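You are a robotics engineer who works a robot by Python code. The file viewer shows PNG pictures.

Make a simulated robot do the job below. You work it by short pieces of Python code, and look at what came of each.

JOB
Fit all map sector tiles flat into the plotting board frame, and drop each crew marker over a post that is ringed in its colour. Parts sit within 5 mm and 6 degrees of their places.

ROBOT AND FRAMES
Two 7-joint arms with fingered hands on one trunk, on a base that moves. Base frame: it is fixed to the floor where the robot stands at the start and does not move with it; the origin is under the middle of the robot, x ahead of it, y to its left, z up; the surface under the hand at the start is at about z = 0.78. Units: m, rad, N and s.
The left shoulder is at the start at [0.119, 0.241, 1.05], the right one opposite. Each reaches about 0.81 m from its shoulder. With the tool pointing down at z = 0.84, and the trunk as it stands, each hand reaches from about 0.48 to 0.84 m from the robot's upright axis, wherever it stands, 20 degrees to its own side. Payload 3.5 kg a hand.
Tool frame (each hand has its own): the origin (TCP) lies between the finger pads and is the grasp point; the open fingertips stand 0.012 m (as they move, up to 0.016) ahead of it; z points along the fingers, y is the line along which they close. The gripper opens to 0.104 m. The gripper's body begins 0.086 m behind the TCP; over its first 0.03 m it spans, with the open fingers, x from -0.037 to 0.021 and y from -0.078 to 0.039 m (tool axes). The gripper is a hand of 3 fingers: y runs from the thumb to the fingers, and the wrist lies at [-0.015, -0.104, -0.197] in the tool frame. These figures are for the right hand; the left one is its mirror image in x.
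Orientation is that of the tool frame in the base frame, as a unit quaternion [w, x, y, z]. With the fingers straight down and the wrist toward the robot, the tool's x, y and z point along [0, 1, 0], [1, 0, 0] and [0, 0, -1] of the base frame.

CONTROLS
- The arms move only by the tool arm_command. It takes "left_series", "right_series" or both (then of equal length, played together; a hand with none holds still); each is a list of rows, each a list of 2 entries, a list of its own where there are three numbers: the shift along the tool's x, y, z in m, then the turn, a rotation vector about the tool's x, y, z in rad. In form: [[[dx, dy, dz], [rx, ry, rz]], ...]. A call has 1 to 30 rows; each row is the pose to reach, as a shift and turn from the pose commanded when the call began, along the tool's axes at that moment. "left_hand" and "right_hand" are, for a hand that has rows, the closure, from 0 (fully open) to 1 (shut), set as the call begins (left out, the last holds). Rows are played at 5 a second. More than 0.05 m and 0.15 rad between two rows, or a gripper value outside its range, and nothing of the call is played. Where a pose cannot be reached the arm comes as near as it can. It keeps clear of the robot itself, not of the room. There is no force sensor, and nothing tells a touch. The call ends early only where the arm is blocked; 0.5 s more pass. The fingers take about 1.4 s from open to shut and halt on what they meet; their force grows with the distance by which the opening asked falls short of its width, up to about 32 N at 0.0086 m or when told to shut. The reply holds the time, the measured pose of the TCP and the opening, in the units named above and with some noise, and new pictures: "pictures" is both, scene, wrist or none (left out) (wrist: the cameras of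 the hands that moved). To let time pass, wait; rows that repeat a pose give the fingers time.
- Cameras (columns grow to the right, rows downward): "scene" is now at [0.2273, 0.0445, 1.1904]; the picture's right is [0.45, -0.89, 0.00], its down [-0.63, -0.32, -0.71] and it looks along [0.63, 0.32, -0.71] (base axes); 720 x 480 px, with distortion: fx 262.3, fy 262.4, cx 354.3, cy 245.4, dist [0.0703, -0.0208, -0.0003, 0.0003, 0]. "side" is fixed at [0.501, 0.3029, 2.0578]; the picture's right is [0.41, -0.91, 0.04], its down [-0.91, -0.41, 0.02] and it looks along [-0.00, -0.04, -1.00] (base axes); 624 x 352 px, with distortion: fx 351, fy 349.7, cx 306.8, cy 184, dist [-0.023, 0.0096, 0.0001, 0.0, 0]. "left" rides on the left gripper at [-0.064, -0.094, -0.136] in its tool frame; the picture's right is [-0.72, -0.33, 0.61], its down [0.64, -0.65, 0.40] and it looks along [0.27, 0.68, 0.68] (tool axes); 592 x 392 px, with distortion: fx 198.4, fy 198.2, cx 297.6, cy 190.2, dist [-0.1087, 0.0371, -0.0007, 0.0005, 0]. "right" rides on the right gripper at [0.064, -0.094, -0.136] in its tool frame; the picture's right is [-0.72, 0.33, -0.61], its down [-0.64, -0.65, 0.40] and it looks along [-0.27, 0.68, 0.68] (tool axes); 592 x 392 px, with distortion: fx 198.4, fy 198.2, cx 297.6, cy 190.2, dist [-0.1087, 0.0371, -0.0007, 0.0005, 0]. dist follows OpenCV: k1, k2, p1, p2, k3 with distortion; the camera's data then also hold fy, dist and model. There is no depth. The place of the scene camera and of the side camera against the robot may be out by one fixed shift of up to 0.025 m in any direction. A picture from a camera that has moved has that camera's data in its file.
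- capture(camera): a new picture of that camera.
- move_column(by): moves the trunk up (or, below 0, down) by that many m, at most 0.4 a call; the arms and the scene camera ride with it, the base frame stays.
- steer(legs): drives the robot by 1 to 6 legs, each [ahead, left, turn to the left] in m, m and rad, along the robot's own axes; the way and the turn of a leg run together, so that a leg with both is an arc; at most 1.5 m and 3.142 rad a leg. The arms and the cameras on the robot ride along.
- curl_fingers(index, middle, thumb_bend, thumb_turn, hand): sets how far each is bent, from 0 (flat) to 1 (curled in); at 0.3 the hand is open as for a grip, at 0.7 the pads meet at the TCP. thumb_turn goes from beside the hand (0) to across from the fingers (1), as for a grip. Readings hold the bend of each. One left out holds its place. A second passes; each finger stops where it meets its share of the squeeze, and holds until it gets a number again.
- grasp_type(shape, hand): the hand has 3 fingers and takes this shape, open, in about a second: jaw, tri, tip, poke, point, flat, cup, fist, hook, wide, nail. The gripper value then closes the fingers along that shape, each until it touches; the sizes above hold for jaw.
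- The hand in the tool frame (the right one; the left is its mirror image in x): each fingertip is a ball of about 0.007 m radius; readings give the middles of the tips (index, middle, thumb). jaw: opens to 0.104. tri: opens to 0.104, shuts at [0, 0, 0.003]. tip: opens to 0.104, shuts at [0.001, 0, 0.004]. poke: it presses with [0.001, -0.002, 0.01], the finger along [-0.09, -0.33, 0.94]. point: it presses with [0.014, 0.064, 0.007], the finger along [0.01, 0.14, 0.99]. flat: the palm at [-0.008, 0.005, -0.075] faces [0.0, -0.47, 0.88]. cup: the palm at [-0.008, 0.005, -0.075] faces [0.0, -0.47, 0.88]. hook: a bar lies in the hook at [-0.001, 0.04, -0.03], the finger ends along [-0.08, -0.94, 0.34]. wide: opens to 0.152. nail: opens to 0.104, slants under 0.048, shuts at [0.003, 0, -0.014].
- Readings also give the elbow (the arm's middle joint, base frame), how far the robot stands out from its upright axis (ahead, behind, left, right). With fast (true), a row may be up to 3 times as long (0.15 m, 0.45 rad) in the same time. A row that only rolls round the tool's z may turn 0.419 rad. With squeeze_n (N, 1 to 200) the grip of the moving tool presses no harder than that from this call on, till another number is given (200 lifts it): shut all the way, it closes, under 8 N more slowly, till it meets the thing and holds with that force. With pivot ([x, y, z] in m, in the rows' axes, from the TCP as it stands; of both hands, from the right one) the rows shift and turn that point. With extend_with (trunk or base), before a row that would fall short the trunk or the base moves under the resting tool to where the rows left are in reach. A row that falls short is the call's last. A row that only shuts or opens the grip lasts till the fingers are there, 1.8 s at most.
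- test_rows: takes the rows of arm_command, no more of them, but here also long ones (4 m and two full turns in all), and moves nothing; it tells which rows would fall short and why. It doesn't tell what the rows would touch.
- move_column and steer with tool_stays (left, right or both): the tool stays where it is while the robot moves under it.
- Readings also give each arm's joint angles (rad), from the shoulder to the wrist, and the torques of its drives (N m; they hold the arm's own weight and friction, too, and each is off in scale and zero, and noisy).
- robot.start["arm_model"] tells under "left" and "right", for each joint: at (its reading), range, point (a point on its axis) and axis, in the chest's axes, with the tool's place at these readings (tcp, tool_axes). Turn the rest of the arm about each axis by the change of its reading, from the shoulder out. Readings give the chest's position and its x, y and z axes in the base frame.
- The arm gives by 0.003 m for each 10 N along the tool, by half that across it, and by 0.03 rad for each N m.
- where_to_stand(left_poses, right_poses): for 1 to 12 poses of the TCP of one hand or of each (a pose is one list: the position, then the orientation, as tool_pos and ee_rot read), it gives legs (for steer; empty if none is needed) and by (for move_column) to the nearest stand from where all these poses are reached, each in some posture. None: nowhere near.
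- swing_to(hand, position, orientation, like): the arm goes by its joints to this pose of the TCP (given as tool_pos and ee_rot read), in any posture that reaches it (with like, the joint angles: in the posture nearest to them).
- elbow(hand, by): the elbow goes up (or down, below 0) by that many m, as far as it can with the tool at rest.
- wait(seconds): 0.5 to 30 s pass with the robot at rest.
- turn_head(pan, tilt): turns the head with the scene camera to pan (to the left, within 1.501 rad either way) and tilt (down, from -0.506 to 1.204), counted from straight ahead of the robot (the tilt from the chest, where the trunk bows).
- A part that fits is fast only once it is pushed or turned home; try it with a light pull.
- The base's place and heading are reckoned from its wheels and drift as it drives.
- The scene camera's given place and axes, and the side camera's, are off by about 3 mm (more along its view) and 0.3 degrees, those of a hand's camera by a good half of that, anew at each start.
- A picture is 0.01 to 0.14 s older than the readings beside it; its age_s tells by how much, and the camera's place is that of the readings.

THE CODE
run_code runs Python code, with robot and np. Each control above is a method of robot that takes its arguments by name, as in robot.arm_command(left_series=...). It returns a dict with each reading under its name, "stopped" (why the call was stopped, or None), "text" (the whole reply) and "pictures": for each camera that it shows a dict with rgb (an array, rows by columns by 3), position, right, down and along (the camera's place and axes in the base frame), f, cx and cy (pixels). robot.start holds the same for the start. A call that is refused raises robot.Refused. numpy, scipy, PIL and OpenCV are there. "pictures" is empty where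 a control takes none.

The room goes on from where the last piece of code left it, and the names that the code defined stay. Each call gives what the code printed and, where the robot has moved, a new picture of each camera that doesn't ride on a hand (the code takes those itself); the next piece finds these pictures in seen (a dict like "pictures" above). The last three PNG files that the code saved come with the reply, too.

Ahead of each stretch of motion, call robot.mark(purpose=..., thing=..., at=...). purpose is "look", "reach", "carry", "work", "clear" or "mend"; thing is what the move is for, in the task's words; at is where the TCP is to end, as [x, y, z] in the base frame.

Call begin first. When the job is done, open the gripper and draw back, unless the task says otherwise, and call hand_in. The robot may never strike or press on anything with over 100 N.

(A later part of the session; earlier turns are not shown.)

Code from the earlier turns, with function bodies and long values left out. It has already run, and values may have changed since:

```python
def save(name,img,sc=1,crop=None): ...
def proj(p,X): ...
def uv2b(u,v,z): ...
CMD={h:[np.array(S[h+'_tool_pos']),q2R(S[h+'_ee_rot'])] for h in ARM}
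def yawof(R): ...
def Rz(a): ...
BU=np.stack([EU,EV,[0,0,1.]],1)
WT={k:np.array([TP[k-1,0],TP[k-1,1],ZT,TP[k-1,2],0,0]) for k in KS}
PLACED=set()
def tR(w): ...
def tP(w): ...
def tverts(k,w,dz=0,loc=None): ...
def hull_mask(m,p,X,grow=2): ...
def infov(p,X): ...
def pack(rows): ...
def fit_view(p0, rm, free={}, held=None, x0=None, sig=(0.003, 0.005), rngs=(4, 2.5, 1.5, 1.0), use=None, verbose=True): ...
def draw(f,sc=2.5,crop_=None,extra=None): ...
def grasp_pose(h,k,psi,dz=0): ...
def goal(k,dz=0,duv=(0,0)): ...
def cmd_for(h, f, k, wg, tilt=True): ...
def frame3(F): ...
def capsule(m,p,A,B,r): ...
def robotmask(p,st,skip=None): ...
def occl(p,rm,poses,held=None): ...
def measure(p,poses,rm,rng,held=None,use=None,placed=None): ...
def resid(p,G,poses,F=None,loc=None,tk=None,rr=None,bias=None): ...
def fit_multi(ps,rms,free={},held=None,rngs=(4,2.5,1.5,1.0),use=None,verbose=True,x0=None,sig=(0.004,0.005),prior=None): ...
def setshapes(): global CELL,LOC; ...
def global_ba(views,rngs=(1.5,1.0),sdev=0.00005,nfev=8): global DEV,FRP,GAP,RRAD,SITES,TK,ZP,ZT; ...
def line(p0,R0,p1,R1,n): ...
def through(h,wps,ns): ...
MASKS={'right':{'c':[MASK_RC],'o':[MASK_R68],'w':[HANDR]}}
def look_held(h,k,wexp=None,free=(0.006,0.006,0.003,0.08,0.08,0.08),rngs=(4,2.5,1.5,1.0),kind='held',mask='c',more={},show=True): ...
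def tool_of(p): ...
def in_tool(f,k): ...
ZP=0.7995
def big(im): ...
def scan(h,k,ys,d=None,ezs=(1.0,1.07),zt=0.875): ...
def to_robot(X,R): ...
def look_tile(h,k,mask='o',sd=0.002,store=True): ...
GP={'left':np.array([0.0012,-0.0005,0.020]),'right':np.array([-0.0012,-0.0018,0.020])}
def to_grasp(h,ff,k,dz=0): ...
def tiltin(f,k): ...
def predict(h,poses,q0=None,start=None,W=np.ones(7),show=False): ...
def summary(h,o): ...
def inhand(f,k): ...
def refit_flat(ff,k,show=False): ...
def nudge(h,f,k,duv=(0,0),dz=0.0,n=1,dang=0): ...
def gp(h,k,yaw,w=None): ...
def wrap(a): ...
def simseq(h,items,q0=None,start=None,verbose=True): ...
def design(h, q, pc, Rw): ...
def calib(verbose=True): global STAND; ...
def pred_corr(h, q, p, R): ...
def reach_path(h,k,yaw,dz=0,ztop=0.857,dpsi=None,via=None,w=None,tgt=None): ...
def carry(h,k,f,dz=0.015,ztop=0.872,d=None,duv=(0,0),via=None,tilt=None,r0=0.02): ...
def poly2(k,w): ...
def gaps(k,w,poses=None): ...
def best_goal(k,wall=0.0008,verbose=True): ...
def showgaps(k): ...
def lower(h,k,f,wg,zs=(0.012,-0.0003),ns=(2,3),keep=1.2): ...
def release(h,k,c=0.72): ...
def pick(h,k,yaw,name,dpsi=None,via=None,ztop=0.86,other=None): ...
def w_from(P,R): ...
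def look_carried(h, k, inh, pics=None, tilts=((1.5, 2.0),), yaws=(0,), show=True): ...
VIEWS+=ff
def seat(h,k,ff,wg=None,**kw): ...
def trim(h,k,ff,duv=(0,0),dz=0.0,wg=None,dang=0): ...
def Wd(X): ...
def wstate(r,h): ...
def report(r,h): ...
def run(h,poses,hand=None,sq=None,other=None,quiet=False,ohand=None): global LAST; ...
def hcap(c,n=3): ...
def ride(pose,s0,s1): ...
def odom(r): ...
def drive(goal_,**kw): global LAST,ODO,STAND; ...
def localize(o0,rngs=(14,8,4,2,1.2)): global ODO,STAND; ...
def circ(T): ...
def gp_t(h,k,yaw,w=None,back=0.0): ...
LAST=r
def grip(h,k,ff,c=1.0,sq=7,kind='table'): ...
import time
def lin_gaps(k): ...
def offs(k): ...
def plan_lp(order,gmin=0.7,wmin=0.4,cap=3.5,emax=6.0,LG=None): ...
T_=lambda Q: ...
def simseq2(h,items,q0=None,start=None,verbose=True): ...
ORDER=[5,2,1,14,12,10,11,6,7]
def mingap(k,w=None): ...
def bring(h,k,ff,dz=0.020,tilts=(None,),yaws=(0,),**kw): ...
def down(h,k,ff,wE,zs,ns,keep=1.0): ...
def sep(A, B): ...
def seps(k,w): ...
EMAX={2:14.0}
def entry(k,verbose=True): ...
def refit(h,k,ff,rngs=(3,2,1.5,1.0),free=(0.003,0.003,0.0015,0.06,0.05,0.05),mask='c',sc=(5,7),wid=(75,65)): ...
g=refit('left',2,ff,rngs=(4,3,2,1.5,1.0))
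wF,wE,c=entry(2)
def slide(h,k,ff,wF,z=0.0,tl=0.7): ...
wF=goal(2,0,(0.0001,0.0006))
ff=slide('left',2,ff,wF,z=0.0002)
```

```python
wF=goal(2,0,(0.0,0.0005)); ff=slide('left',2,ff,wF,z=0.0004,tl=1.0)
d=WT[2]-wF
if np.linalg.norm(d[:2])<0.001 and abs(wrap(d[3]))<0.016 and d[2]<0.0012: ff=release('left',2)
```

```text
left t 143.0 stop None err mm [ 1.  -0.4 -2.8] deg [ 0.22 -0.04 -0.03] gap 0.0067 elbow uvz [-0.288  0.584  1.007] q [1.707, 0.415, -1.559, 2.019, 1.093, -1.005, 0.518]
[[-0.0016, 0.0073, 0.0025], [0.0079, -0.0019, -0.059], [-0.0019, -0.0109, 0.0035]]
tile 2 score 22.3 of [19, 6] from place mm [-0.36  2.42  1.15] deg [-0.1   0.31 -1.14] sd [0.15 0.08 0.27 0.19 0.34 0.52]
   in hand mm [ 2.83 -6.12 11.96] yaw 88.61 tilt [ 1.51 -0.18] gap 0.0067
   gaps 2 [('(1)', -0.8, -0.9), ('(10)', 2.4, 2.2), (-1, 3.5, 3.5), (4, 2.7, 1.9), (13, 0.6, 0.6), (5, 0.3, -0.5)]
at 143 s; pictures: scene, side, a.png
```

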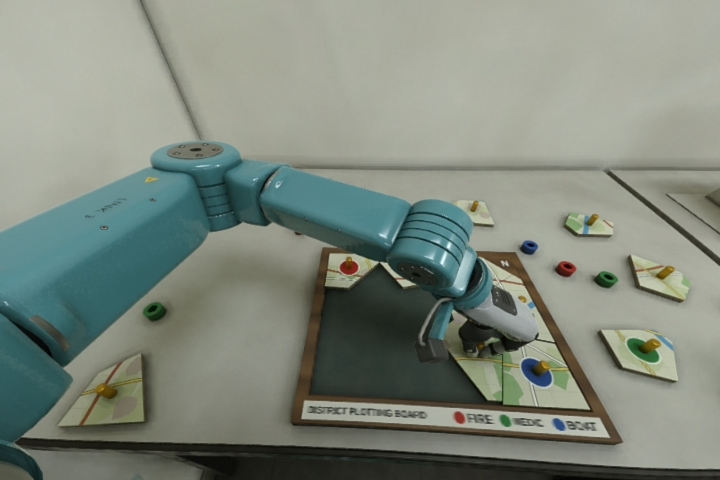

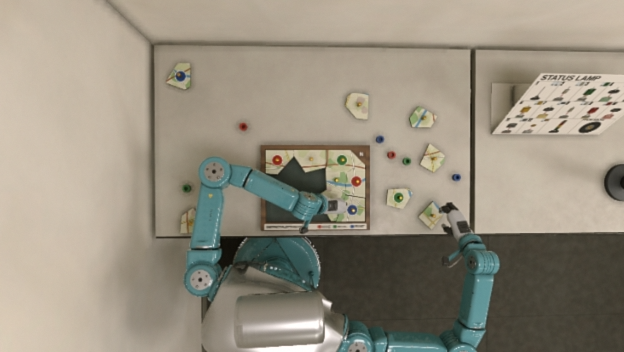

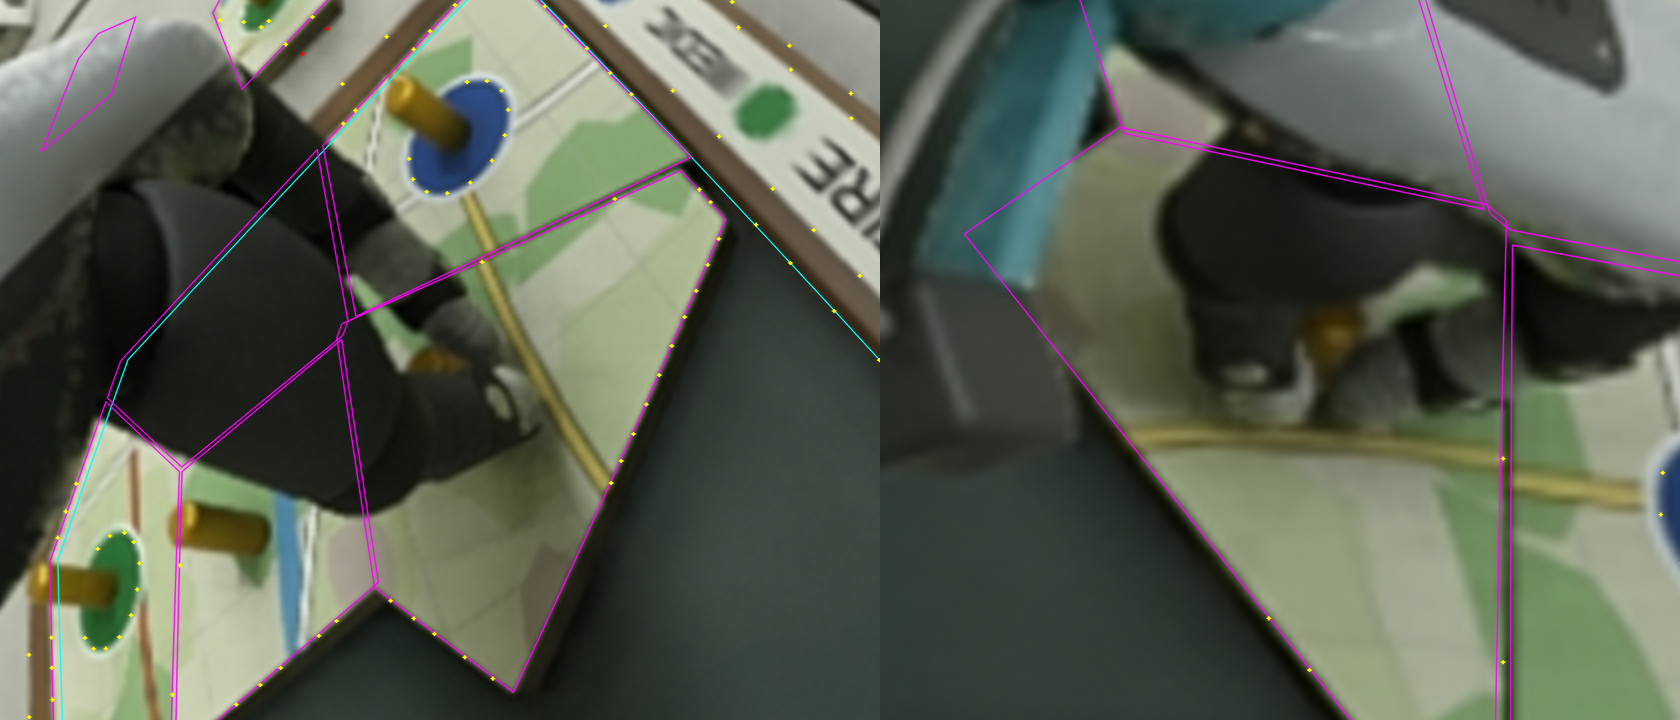

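```python
ff=release('left',2); _=entry(1)
```

```text
left n 185 held 18 med 0.6 cam mm [-0.2 -1.7 -0.2] deg [ 0.   -0.   -0.06]
scene n 232 held 5 med 0.51 cam mm [-5.3 -5.2  1.7] deg [ 0.33 -0.16 -0.01]
tile 2 from place mm [-0.6   2.53  0.5 ] deg [ 0.17  0.01 -0.  ] sd [0.13 0.08 0.16 0.13 0.06 0.06] in tool [ 1.4 -6.9 12. ]
   neighbour 4 seen moved [-0.08  0.04] 0.07
   neighbour 13 seen moved [0.34 0.66] 0.1
   neighbour 5 seen moved [-0.31  0.53] -0.7
   gaps 2 [('(1)', -1.1, -0.9), ('(10)', 2.0, 2.3), (-1, 3.6, 3.7), (4, 2.7, 2.2), (13, 1.4, 1.4), (5, 0.0, 0.3)]
final [-1.3  1.2  0. ] entry [-7.3 -1.5  0. ] room 1.9 seps {2: 1.9, 3: 1.9} {2: 0.7, 3: 0.7, 5: 2.2, 9: 5.1}
at 145 s; pictures: scene, side, a.png
```

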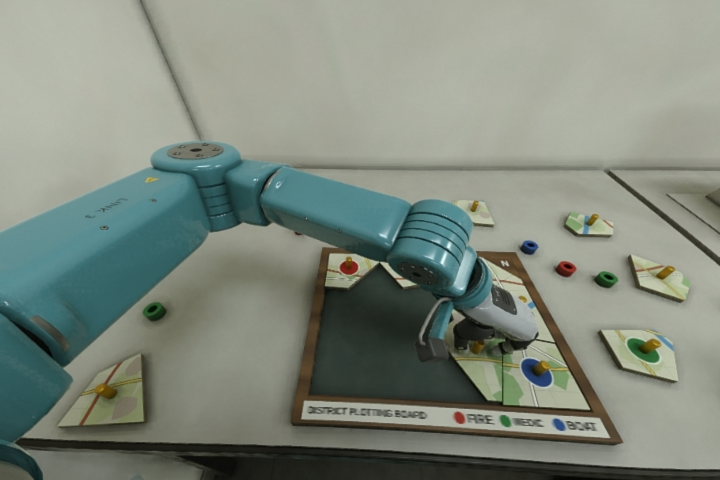

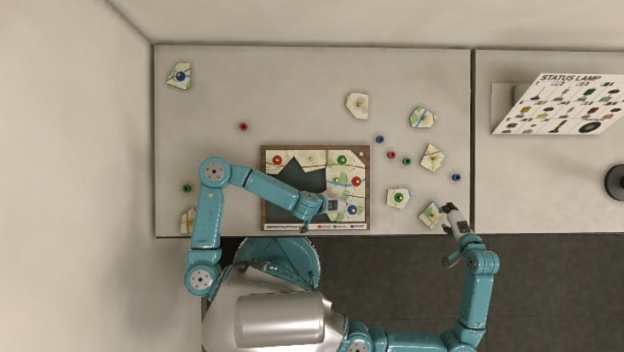

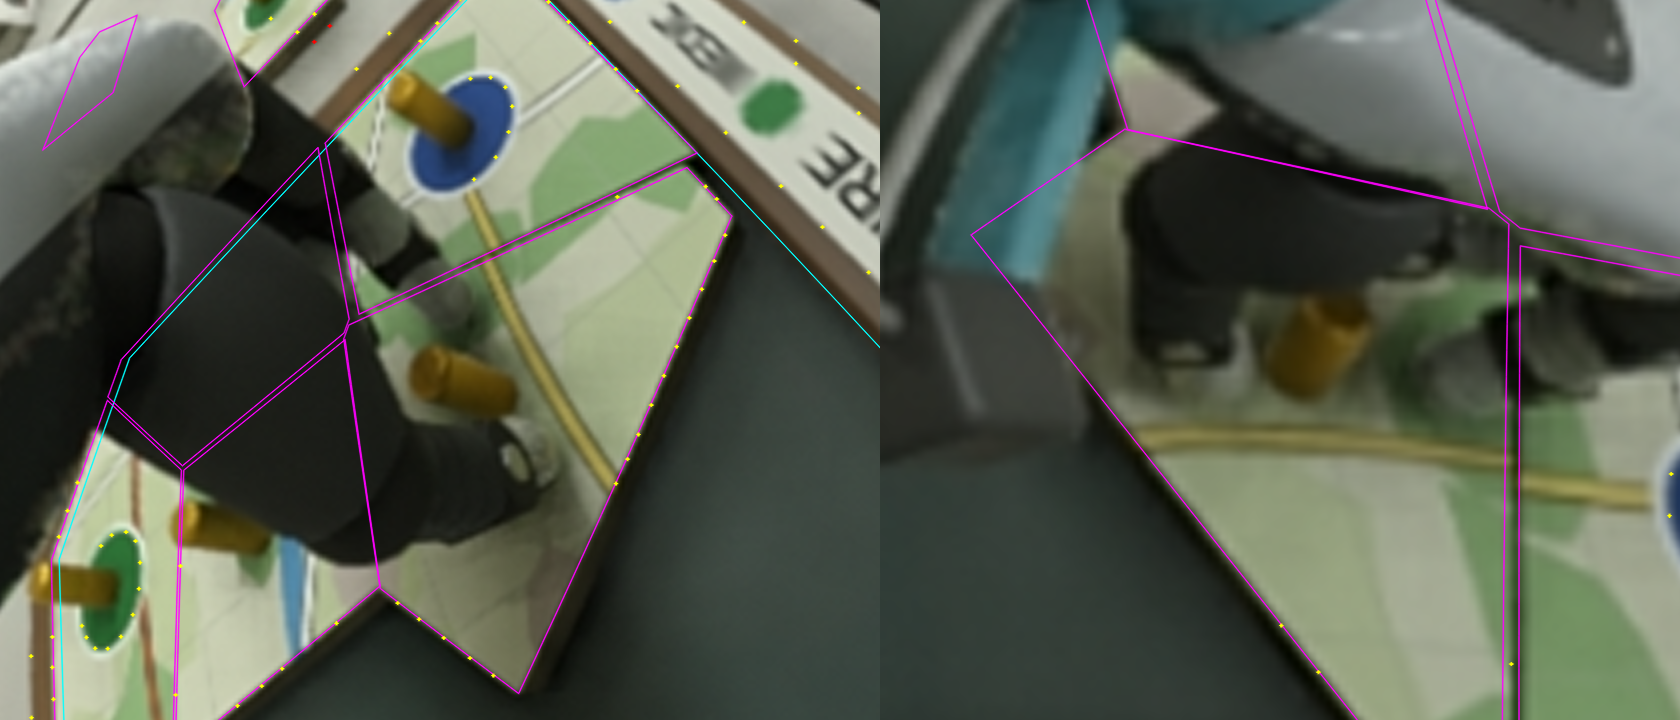

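```python
o=[j for j in ORDER if j not in PLACED]
for name,w2 in (('as is',WT[2].copy()),('nudged',goal(2,0,(0.0003,0.0003)))):
    keep=WT[2].copy(); WT[2]=w2; s=plan_lp(o,emax=8); WT[2]=keep
    print(name,[(k,s[1][k][0].round(1).tolist(),round(s[1][k][2],1)) for k in o])
for k in PLACED: print(k,offs(k).round(2))
t0=time.time(); global_ba(VIEWS,(1.2,),nfev=3); print(time.time()-t0)
for k in PLACED: print(k,offs(k).round(2)); showgaps(k)
```

```text
as is [(1, [-1.3, 1.2, 0.0], np.float64(2.3)), (14, [-0.0, -0.4, -0.0], np.float64(3.5)), (12, [0.1, -0.7, -0.0], np.float64(3.5)), (10, [0.1, -0.0, -0.0], np.float64(1.5)), (11, [-0.7, 1.1, -0.2], np.float64(2.6)), (6, [-0.7, -0.0, 0.0], np.float64(1.5)), (7, [-0.0, -0.0, -0.0], np.float64(1.6))]
nudged [(1, [0.2, 0.1, -0.0], np.float64(3.2)), (14, [-0.0, -0.1, -0.0], np.float64(3.5)), (12, [-0.2, -0.7, 0.0], np.float64(3.5)), (10, [0.1, -0.5, -0.0], np.float64(1.5)), (11, [0.1, 0.7, -0.2], np.float64(3.5)), (6, [-0.7, -0.0, -0.0], np.float64(1.5)), (7, [-0.0, -0.0, -0.0], np.float64(1.9))]
2 [-0.6   2.53  0.17]
3 [-0.34  0.75  0.03]
4 [-0.72 -0.64  0.43]
5 [-0.45  1.28 -0.12]
8 [-0.61  0.18 -0.19]
9 [-0.2   1.13 -0.03]
13 [0.16 1.52 0.13]
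med [0.54, 0.7, 0.5, 0.86, 0.54, 0.5, 0.64, 0.61, 0.33, 0.57, 0.44, 0.56, 0.31, 0.62, 0.25, 0.54, 0.3, 0.55, 0.28, 0.58, 0.59, 0.59, 0.55, 0.39, 0.59, 0.42, 0.58, 0.46, 0.48, 0.45, 0.51, 0.46, 0.47, 0.45, 0.5, 0.39, 0.47, 0.41, 0.47, 0.49, 0.48, 0.4, 0.51, 0.44, 0.49, 0.47, 0.5, 0.37, 0.55, 0.42, 0.53, 0.47, 0.49, 0.87, 0.5, 0.49, 0.57, 0.46, 0.51, 0.45, 0.4, 0.45, 0.43, 0.47, 0.4, 0.62, 0.52, 0.63, 0.54, 0.4, 0.52, 0.39, 0.52, 0.43, 0.48, 0.49, 0.44, 0.46, 0.75, 0.48, 0.44, 0.48, 0.51, 0.4, 0.45, 0.34, 0.57, 0.35, 0.54, 0.41, 0.46, 0.4, 0.46, 0.36, 0.46, 0.38, 1.08, 0.49, 0.97, 0.53, 0.64, 0.45, 0.73, 0.45, 0.62, 0.44, 0.58, 0.43, 0.69, 0.51, 0.57, 0.49, 0.57, 0.47, 0.63, 0.39, 0.6, 0.42, 0.53, 0.47, 0.54, 0.44] 
F [-0.1616  0.4109  0.0022  0.3601  0.2605  0.0548  0.7965  0.0176  0.0175  0.0314  0.0174  0.7986 -0.0046  0.3648 -0.0276 -0.0076] gap [1.248  1.2069] [0.0402 0.0566] z [0.7913 0.0096 0.7996 0.0187] bias [ 0.1227 -0.0994  0.1719  0.1914]
inset mm 0.784460044034384
57.14030647277832
2 [-0.01  2.63  0.07]
   gaps 2 [('(1)', -0.9, -0.9), ('(10)', 2.5, 2.6), (-1, 3.8, 3.9), (4, 2.3, 1.7), (13, 0.8, 0.8), (5, -0.0, 0.0)]
3 [-0.48  0.85  0.03]
   gaps 3 [(8, 1.6, 1.6), ('(11)', 1.3, 1.3), ('(1)', 2.2, 2.2), (9, 2.0, 2.0), (-4, 0.3, 0.4)]
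4 [-0.57 -0.79  0.4 ]
   gaps 4 [(-2, 1.5, 2.1), (13, 3.4, 3.8), (2, 1.7, 2.3), (-1, -0.0, 0.7)]
5 [-0.07  1.38 -0.01]
   gaps 5 [(13, 1.8, 1.6), (9, 0.9, 0.9), ('(1)', 1.3, 1.2), (2, 0.0, -0.0)]
8 [-0.87  0.19 -0.02]
   gaps 8 [('(11)', 2.0, 2.0), (3, 1.6, 1.6), (-4, 1.0, 1.0), (-5, 0.3, 0.3), ('(6)', 1.4, 1.4)]
9 [ 0.28  0.89 -0.03]
   gaps 9 [(-4, 0.3, 0.3), (3, 2.0, 2.0), (5, 0.9, 0.9), (13, 0.9, 0.7), (-3, 0.4, 0.4)]
13 [0.34 1.44 0.12]
   gaps 13 [(-2, 0.7, 1.0), (-3, -0.0, 0.0), (9, 0.7, 0.9), (5, 1.6, 1.8), (2, 0.8, 0.8), (4, 3.8, 3.4)]
at 145 s; pictures: none, as the robot has not moved
```

```python
GP['left']=np.array([-0.0014,-0.0045,0.017])
p,R=CMD['left']; e=in_tool(ff[0],2)[0]-GP['left']; print(e*1000)
robot.mark(purpose='mend',thing='map sector tile 2',at=[float(x) for x in p+R@e+BU@[0.0003,-0.0022,0]])
run('left',[(p+R@e,R)],hand=0.76)
ff=look_held('left',2,free=(0.001,0.001,0.0001,0.02,0.001,0.001),mask='o',kind='placed')
ff=grip('left',2,ff,kind='placed'); showgaps(2)
```

```text
[ 2.9332 -2.0836 -4.5326]
left t 145.5 stop None err mm [ 2.3 -1.4 -4.5] deg [ 0.24 -0.15 -0.03] gap 0.0241 elbow uvz [-0.292  0.585  1.01 ] q [1.714, 0.428, -1.553, 2.021, 1.107, -1.005, 0.504]
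left n 195 held 18 med 0.66 cam mm [-1.1 -1.8  0.2] deg [-0.08  0.01  0.03]
scene n 237 held 6 med 0.42 cam mm [-5.2 -5.3  1.8] deg [ 0.35 -0.17 -0.01]
tile 2 from place mm [-0.11  2.41  0.39] deg [0.07 0.   0.01] sd [0.1  0.08 0.17 0.11 0.06 0.06] in tool [-1.2 -4.3 16. ]
left t 147.1 stop None err mm [ 2.4 -1.5 -4.6] deg [ 0.24 -0.15 -0.03] gap 0.008 elbow uvz [-0.293  0.586  1.01 ] q [1.714, 0.426, -1.553, 2.019, 1.107, -1.005, 0.504]
[[-0.0008, 0.0098, 0.0044], [0.0069, -0.0036, -0.0518], [0.0001, -0.013, 0.0025]] [0.67, 0.96, 0.67, 1.0]
left n 209 held 19 med 0.68 cam mm [-0.9 -1.8  0.3] deg [-0.08  0.02  0.03]
scene n 236 held 7 med 0.41 cam mm [-5.2 -5.1  1.8] deg [ 0.34 -0.16 -0.01]
tile 2 from place mm [-0.1   2.38  0.65] deg [0.13 0.08 0.01] sd [0.1  0.07 0.14 0.13 0.19 0.17] in tool [-1.4 -4.5 15.6]
   moved [ 0.  -0.   0.3] [0.06 0.08 0.  ]
   in hand mm [-1.45 -4.47 15.62] yaw 88.4 tilt [1.86 0.99] gap 0.008
   gaps 2 [('(1)', -0.8, -0.7), ('(10)', 2.2, 2.5), (-1, 3.6, 3.6), (4, 2.2, 1.7), (13, 1.0, 1.0), (5, 0.2, 0.3)]
at 147 s; pictures: scene, side, a.png
```

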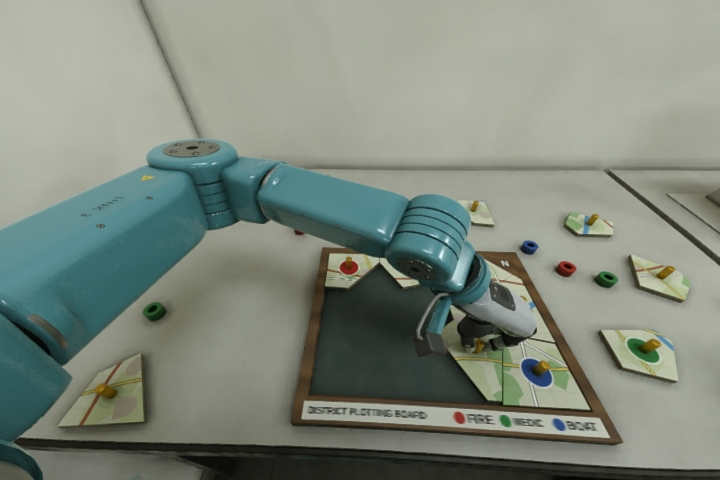

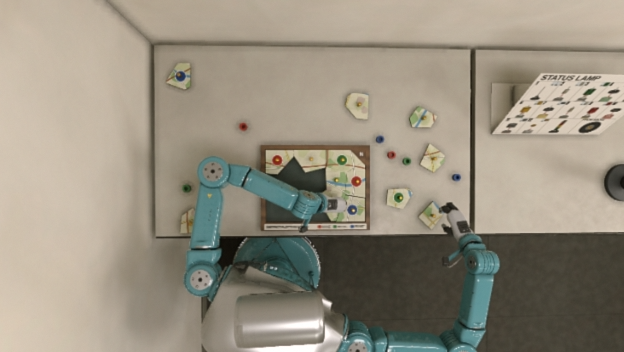

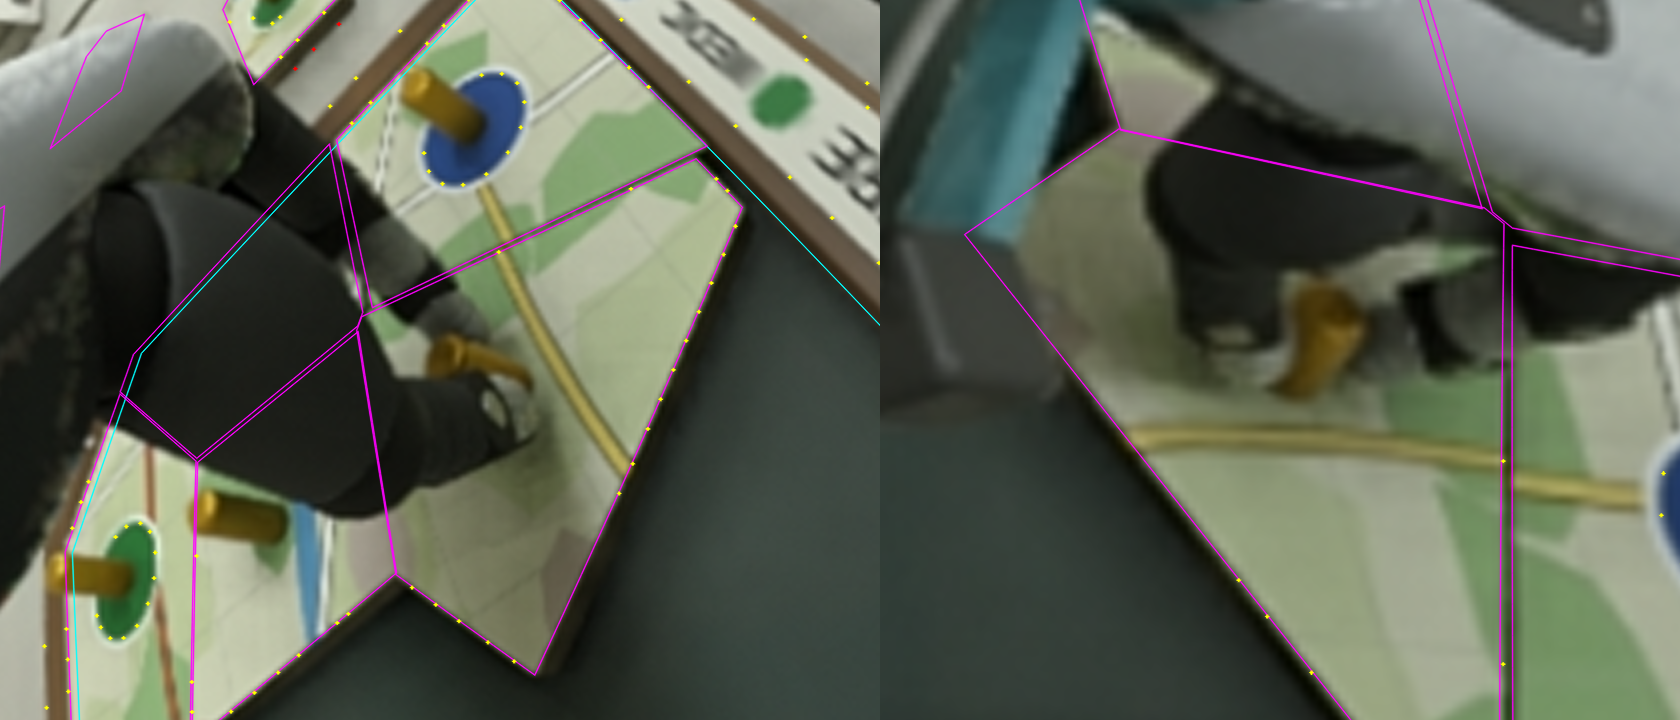

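```python
p,R=CMD['left']; inh=in_tool(ff[0],2)[:2]
run('left',[(p+BU@[0.0002,-0.0022,0.0010],R)]); ff=look_carried('left',2,inh,tilts=(None,)); showgaps(2); VIEWS.extend(ff)
d=WT[2]-goal(2)
if np.linalg.norm(d[:2])<0.0011 and abs(wrap(d[3]))<0.016 and d[2]<0.0025: ff=release('left',2)
```

```text
left t 147.7 stop None err mm [ 2.9 -1.6 -3.4] deg [ 0.24 -0.15 -0.03] gap 0.008 elbow uvz [-0.291  0.582  1.01 ] q [1.716, 0.424, -1.55, 2.026, 1.105, -1.011, 0.513]
tile 2 score 22.0 of [18, 6] from place mm [0.13 0.52 2.52] deg [0.77 0.49 0.46] sd [0.13 0.1  0.31 0.19 0.34 0.54]
   in hand mm [-1.33 -4.36 15.63] yaw 87.81 tilt [1.48 1.49] gap 0.008
   gaps 2 [('(1)', 0.7, 1.3), ('(10)', 1.0, 2.4), (-1, 1.7, 1.9), (4, 0.7, 1.4), (13, 1.9, 2.0), (5, 1.5, 2.4)]
at 148 s; pictures: scene, side, a.png
```

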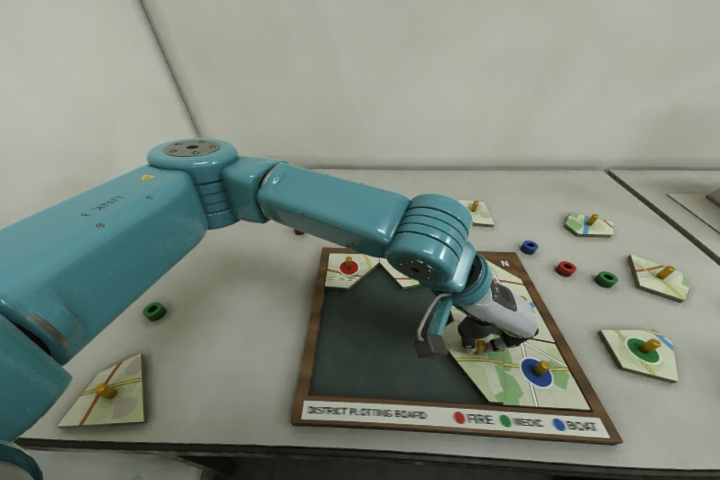

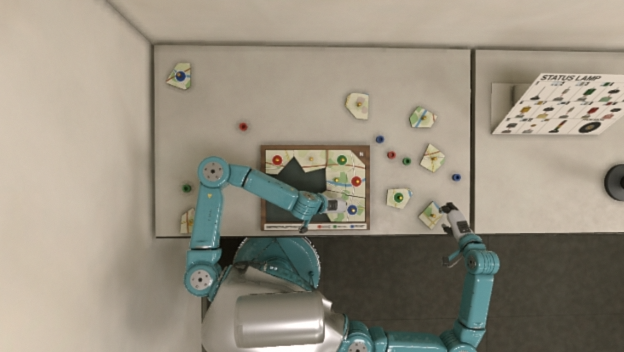

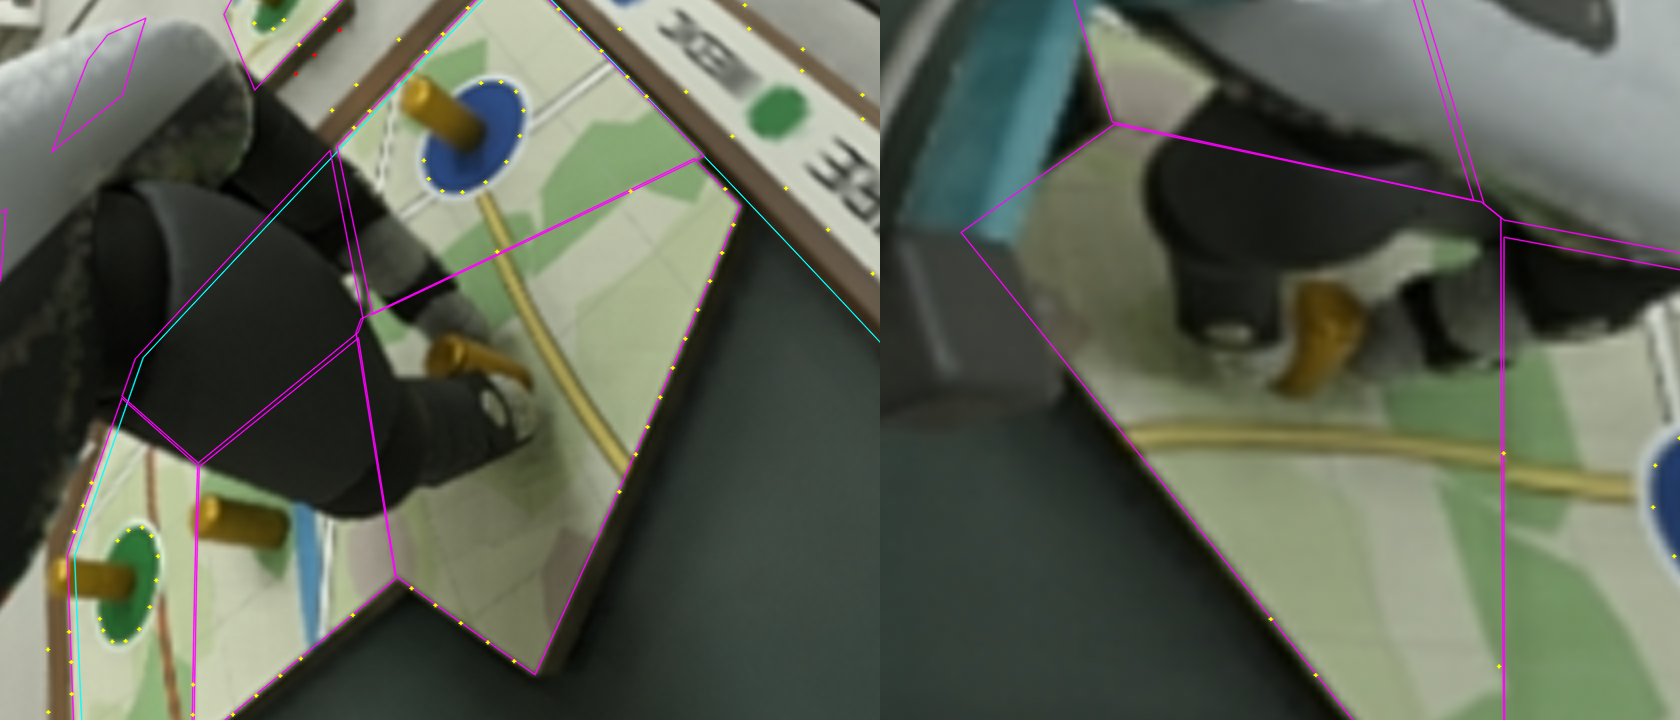

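```python
p,R=CMD['left']; run('left',[(p+BU@[0,0,-0.0012],Rz(np.radians(-0.5))@R)],quiet=True); ff=release('left',2); _=entry(1)
```

```text
left n 191 held 18 med 0.6 cam mm [-2.  -2.4  0.5] deg [ 0.   -0.11 -0.09]
scene n 238 held 7 med 0.45 cam mm [-5.2 -5.1  1.8] deg [ 0.34 -0.16 -0.01]
tile 2 from place mm [0.95 1.11 0.27] deg [0.27 0.01 0.02] sd [0.11 0.09 0.18 0.11 0.06 0.06] in tool [-0.9 -4.6 16.9]
   neighbour 4 seen moved [ 0.4  -0.14] -0.12
   neighbour 13 seen moved [ 0.02 -0.07] -0.01
   neighbour 5 seen moved [-0.01  0.03] 0.04
   gaps 2 [('(1)', 0.8, 1.0), ('(10)', 2.4, 2.9), (-1, 2.3, 2.4), (4, 0.9, 0.9), (13, 0.9, 1.0), (5, 1.2, 1.4)]
final [0.5 0.2 0. ] entry [-5.5 -1.7  0. ] room 2.5 seps {2: 2.5, 3: 2.5} {2: 0.7, 3: 2.1, 5: 0.7, 9: 5.2}
at 150 s; pictures: scene, side, a.png
```

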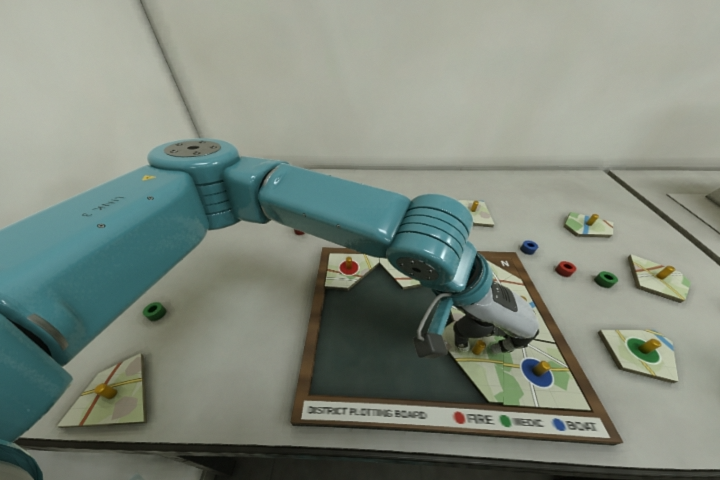

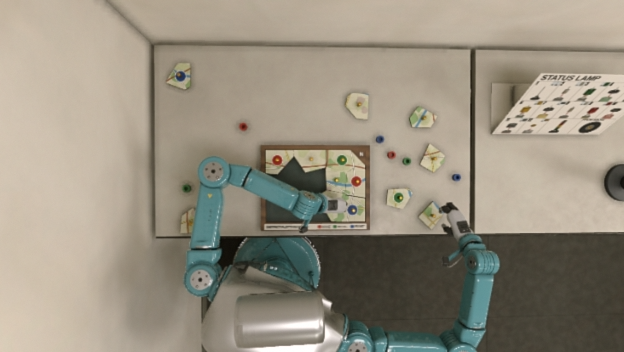

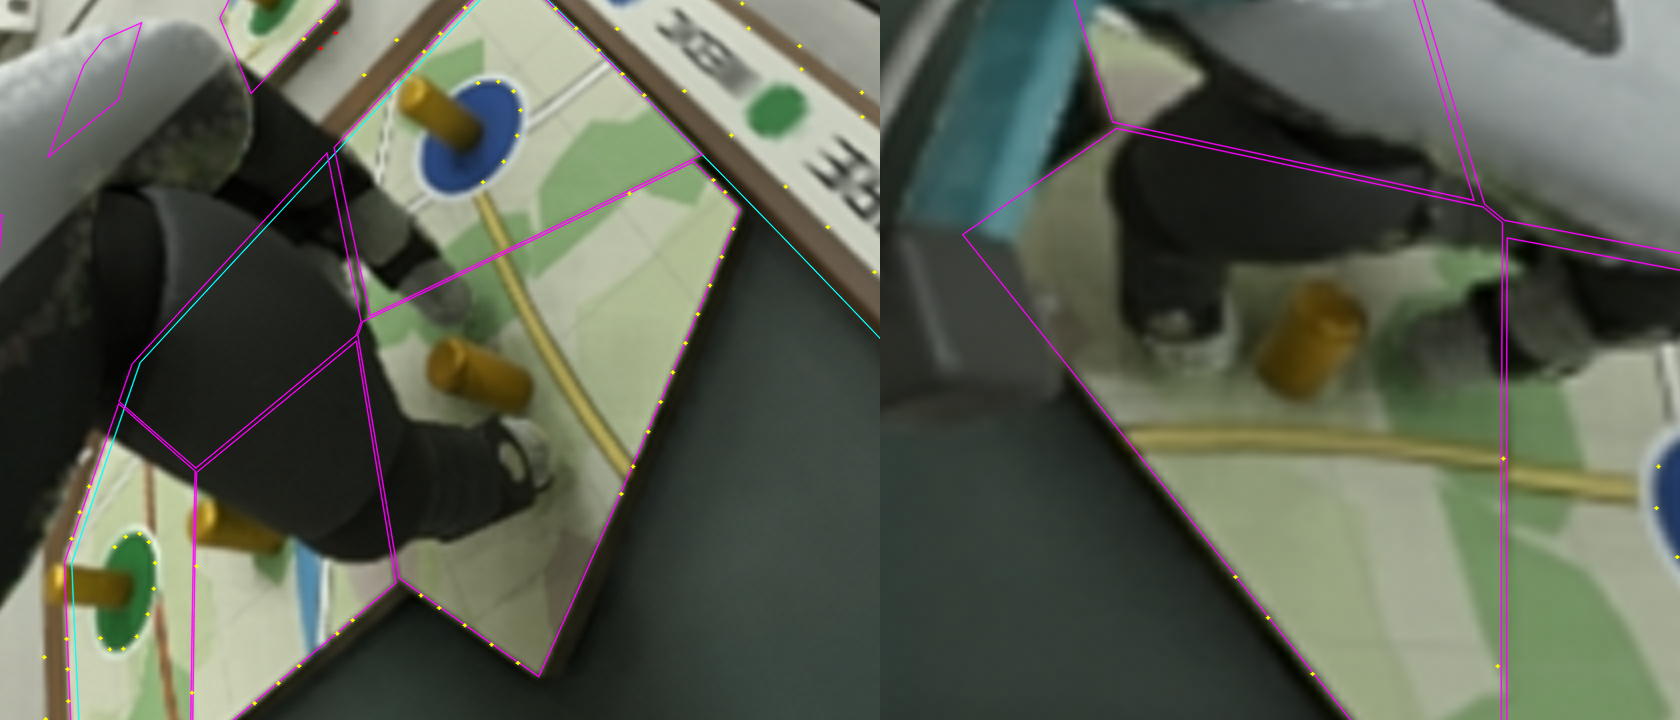

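```python
EMAX[1]=10.0
def grip(h,k,ff,c=1.0,sq=7,kind='table'):
    p,R=CMD[h]; e=in_tool(ff[0],k)[0]-GP[h]
    if abs(e[0])>0.0006 or abs(e[1])>0.0018 or abs(e[2])>0.0025:
        p=p+R@e; run(h,[(p,R)],hand=0.77,quiet=True)
        if abs(e[0])>0.0015:
            ff=look_held(h,k,free=(0.001,0.001,0.0001,0.02,0.001,0.001),mask='o',kind=kind,show=False); e=in_tool(ff[0],k)[0]-GP[h]
            if abs(e[0])>0.0008: p=p+R@(e*[1,1,0]); run(h,[(p,R)],quiet=True)
    r=run(h,[(p,R)],hand=c,sq=sq); print(r[h+'_fingertips'],r[h+'_bend'])
    w0=WT[k].copy(); g=look_held(h,k,free=(0.003,0.003,0.0003,0.08,0.004,0.004),kind=kind); d=WT[k]-w0; print('   moved',(d[:3]*1000).round(1),np.degrees(d[3:]).round(2)); inhand(g[0],k); VIEWS.extend(g); return g
path=reach_path('left',1,55,ztop=0.86,via=[uv2b(-0.12,0.88,0.86)]); print(np.degrees(yawof(CMD['left'][1])))
ff=pick('left',1,55,'blue ring',via=[uv2b(-0.12,0.88,0.86)])
```

```text
reach 1 25 corr [-2.8  3.8  0.1] margin 0.47 (j4 row 1/25) q4min 0.67 |q6|min 1.03 q2max 0.99 elbow z 1.022..1.027 u -0.46..-0.29 wrist u -0.42 qend [ 1.72  0.93 -1.48  0.67  1.06 -1.03  0.85]
-67.50195001505851
reach 1 25 corr [-2.9  3.9  0.2] margin 0.47 (j4 row 1/25) q4min 0.67 |q6|min 1.03 q2max 0.99 elbow z 1.022..1.026 u -0.46..-0.29 wrist u -0.42 qend [ 1.72  0.93 -1.48  0.67  1.06 -1.03  0.85]
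left t 155.3 stop None err mm [ 2.5 -2.9  1.1] deg [ 0.44 -0.14  0.11] gap 0.0288 elbow uvz [-0.443  0.564  1.025] q [1.735, 0.941, -1.496, 0.707, 1.054, -1.042, 0.876]
left n 23 held 0 med 0.45 cam mm [-5.5  4.3 -0.9] deg [-0.14 -0.3  -0.05]
scene n 406 held 0 med 0.53 cam mm [-5.3 -5.   1.8] deg [ 0.33 -0.17 -0.02]
tile update mm [-0.4 -0. ] 0.11 post in tool [ 0.8 -3.7 16.1] tool - cmd [-1.9  2.4 -0.7]
left n 23 held 23 med 0.38 cam mm [-5.   4.4 -0.2] deg [-0.22 -0.35 -0.09]
scene n 403 held 5 med 0.55 cam mm [-5.3 -5.1  1.8] deg [ 0.33 -0.17 -0.01]
tile 1 from place mm [-486.27  376.15   -8.24] deg [145.67   0.     0.  ] sd [0.36 0.45 0.1  0.31 0.06 0.06] in tool [-2.2 -4.7 16.5]
left t 157.5 stop None err mm [ 1.  -2.1 -0.7] deg [ 0.44 -0.14  0.11] gap 0.0056 elbow uvz [-0.445  0.564  1.025] q [1.735, 0.946, -1.494, 0.709, 1.056, -1.04, 0.871]
[[-0.0007, 0.0094, 0.0045], [0.0096, -0.0043, -0.0532], [0.0002, -0.0132, 0.0032]] [0.67, 0.97, 0.66, 1.0]
left n 27 held 27 med 0.38 cam mm [-4.5  4.1 -1.1] deg [ 0.05 -0.29 -0.15]
scene n 402 held 5 med 0.52 cam mm [-5.2 -5.1  1.7] deg [ 0.33 -0.17 -0.01]
tile 1 from place mm [-486.17  376.45   -8.23] deg [148.02  -0.06  -0.16] sd [0.51 0.61 0.29 0.32 0.19 0.27] in tool [-2.  -5.1 16.2]
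   moved [0.1 0.3 0. ] [ 2.35 -0.06 -0.16]
   in hand mm [-2.   -5.06 16.17] yaw 62.47 tilt [0.07 0.58] gap 0.0056
at 157 s; pictures: scene, side, a.png
```

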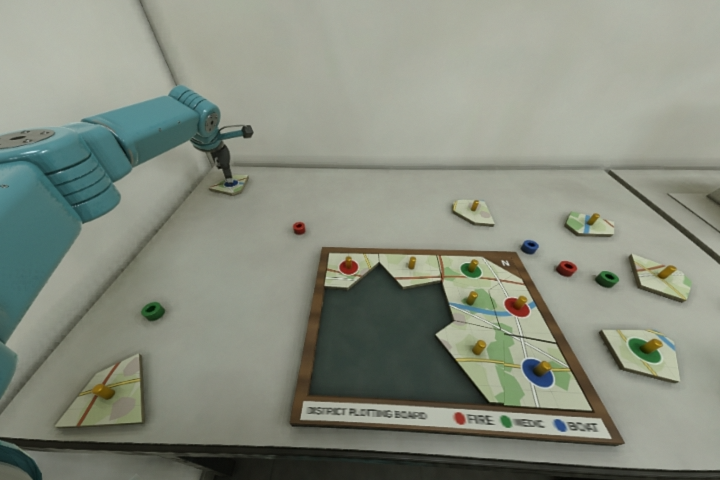

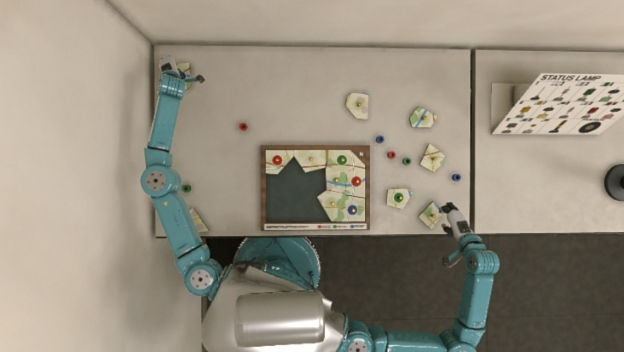

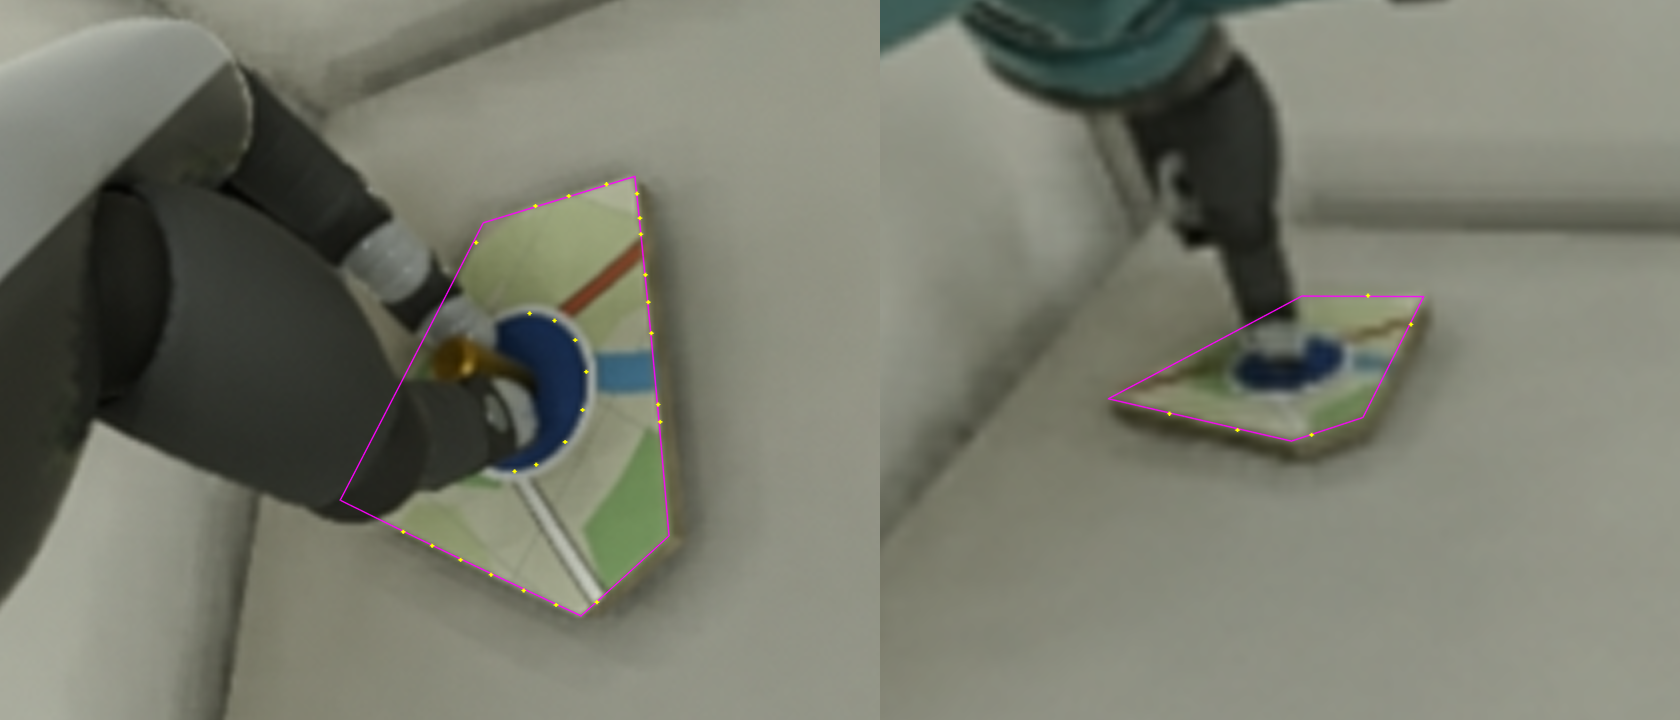

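```python
ff=bring('left',1,ff,d=-148,via=[uv2b(-0.12,0.88,0.874)],tilts=((0.7,1.5),),yaws=(-3,0,3))
```

```text
final [0.4 1.7 0. ] entry [-9.6 -3.6  0. ] room 3.3 seps {2: 3.4, 3: 3.3} {2: 1.9, 3: 0.7, 5: 0.7, 9: 3.9}
carry 1 24 corr [-2.8 -2.7  0.3] margin 0.65 (j4 row 0/24) q4min 0.69 |q6|min 1.03 q2max 1.01 elbow z 1.002..1.002 u -0.46..-0.35 wrist u -0.43 qend [ 1.64  0.61 -1.36  1.75  1.75 -1.12 -0.56]
left t 162.9 stop None err mm [ 3.4  0.9 -1.8] deg [0.27 0.04 0.1 ] gap 0.0056 elbow uvz [-0.347  0.586  1.002] q [1.642, 0.602, -1.351, 1.742, 1.749, -1.129, -0.567]
[[-0.0007, 0.0094, 0.0045], [0.0093, -0.0023, -0.0588], [0.0002, -0.0132, 0.0032]] [0.67, 1.0, 0.66, 1.0]
   start (0.7, 1.5) -3 score 33.0 [1.1 0.6 1.6]
   start (0.7, 1.5) 0 score 32.8 [1.1 0.6 1.6]
   start (0.7, 1.5) 3 score 32.8 [1.1 0.6 1.6]
tile 1 score 33.0 of [22, 16] from place mm [-8.74  0.68 16.88] deg [0.96 0.6  1.6 ] sd [0.12 0.09 0.22 0.2  0.26 0.38]
   in hand mm [-1.74 -4.76 17.16] yaw 61.53 tilt [0.24 2.07] gap 0.0056
   gaps 1 [('(11)', -7.5, -7.1), ('(7)', -6.0, -4.7), (2, 6.1, 6.6), (5, 9.4, 10.7), (3, -1.3, -0.2)]
at 163 s; pictures: scene, side, a.png
```

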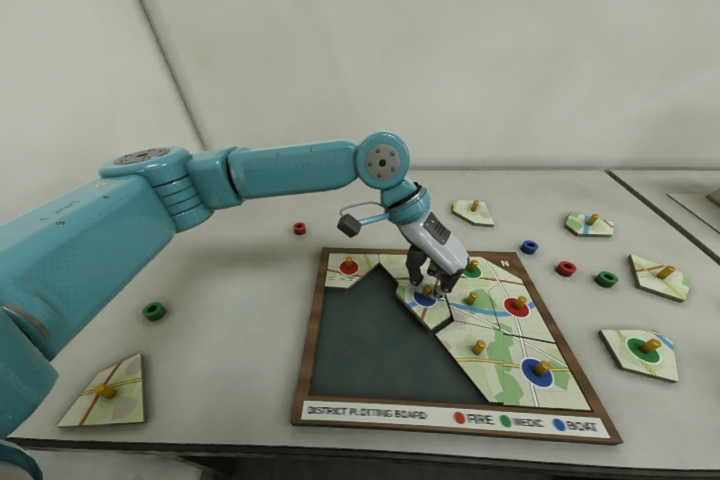

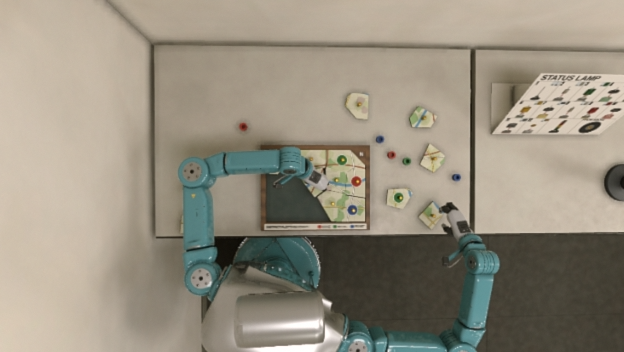

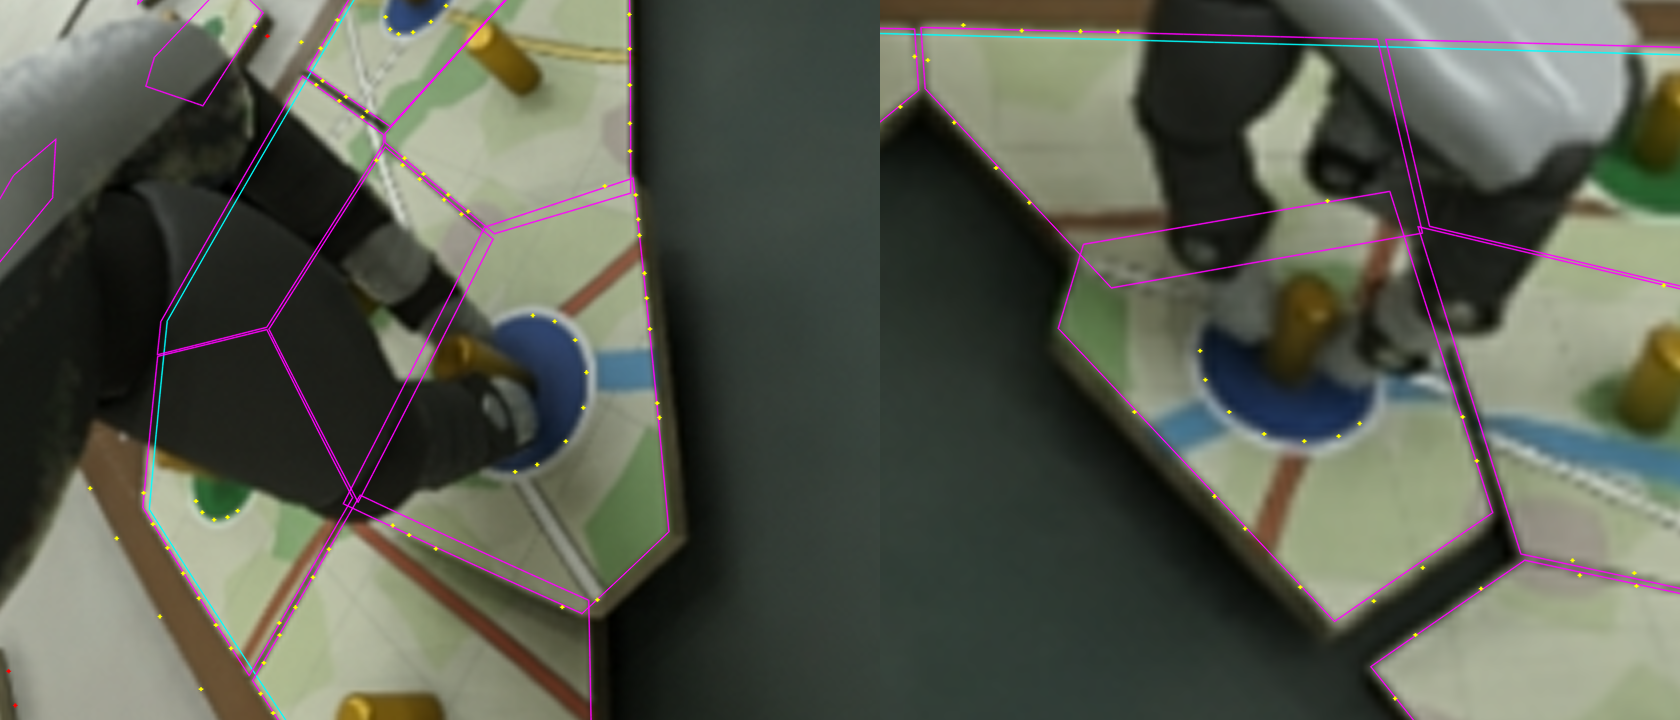

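```python
wF,wE,c=entry(1); ff=down('left',1,ff,wE,zs=(0.0155,0.002),ns=(2,3))
```

```text
final [0.4 1.7 0. ] entry [-9.6 -3.6  0. ] room 3.3 seps {2: 3.4, 3: 3.3} {2: 1.9, 3: 0.7, 5: 0.7, 9: 3.9}
left t 164.1 stop None err mm [ 1.6 -1.1 -1.8] deg [0.26 0.29 0.1 ] gap 0.0056 elbow uvz [-0.354  0.583  0.989] q [1.599, 0.614, -1.349, 1.759, 1.742, -1.098, -0.597]
[[-0.0007, 0.0094, 0.0045], [0.0093, -0.0023, -0.0588], [0.0002, -0.0132, 0.0032]]
tile 1 score 34.2 of [23, 16] from place mm [-9.31 -5.82  3.73] deg [0.6  0.5  0.18] sd [0.13 0.1  0.24 0.16 0.27 0.28]
   in hand mm [-1.83 -4.98 16.69] yaw 61.05 tilt [-0.4   2.31] gap 0.0056
   gaps 1 [('(11)', -5.9, -5.6), ('(7)', -10.1, -9.2), (2, 1.3, 1.5), (5, 10.5, 11.3), (3, 5.1, 5.8)]
at 164 s; pictures: scene, side, a.png
```

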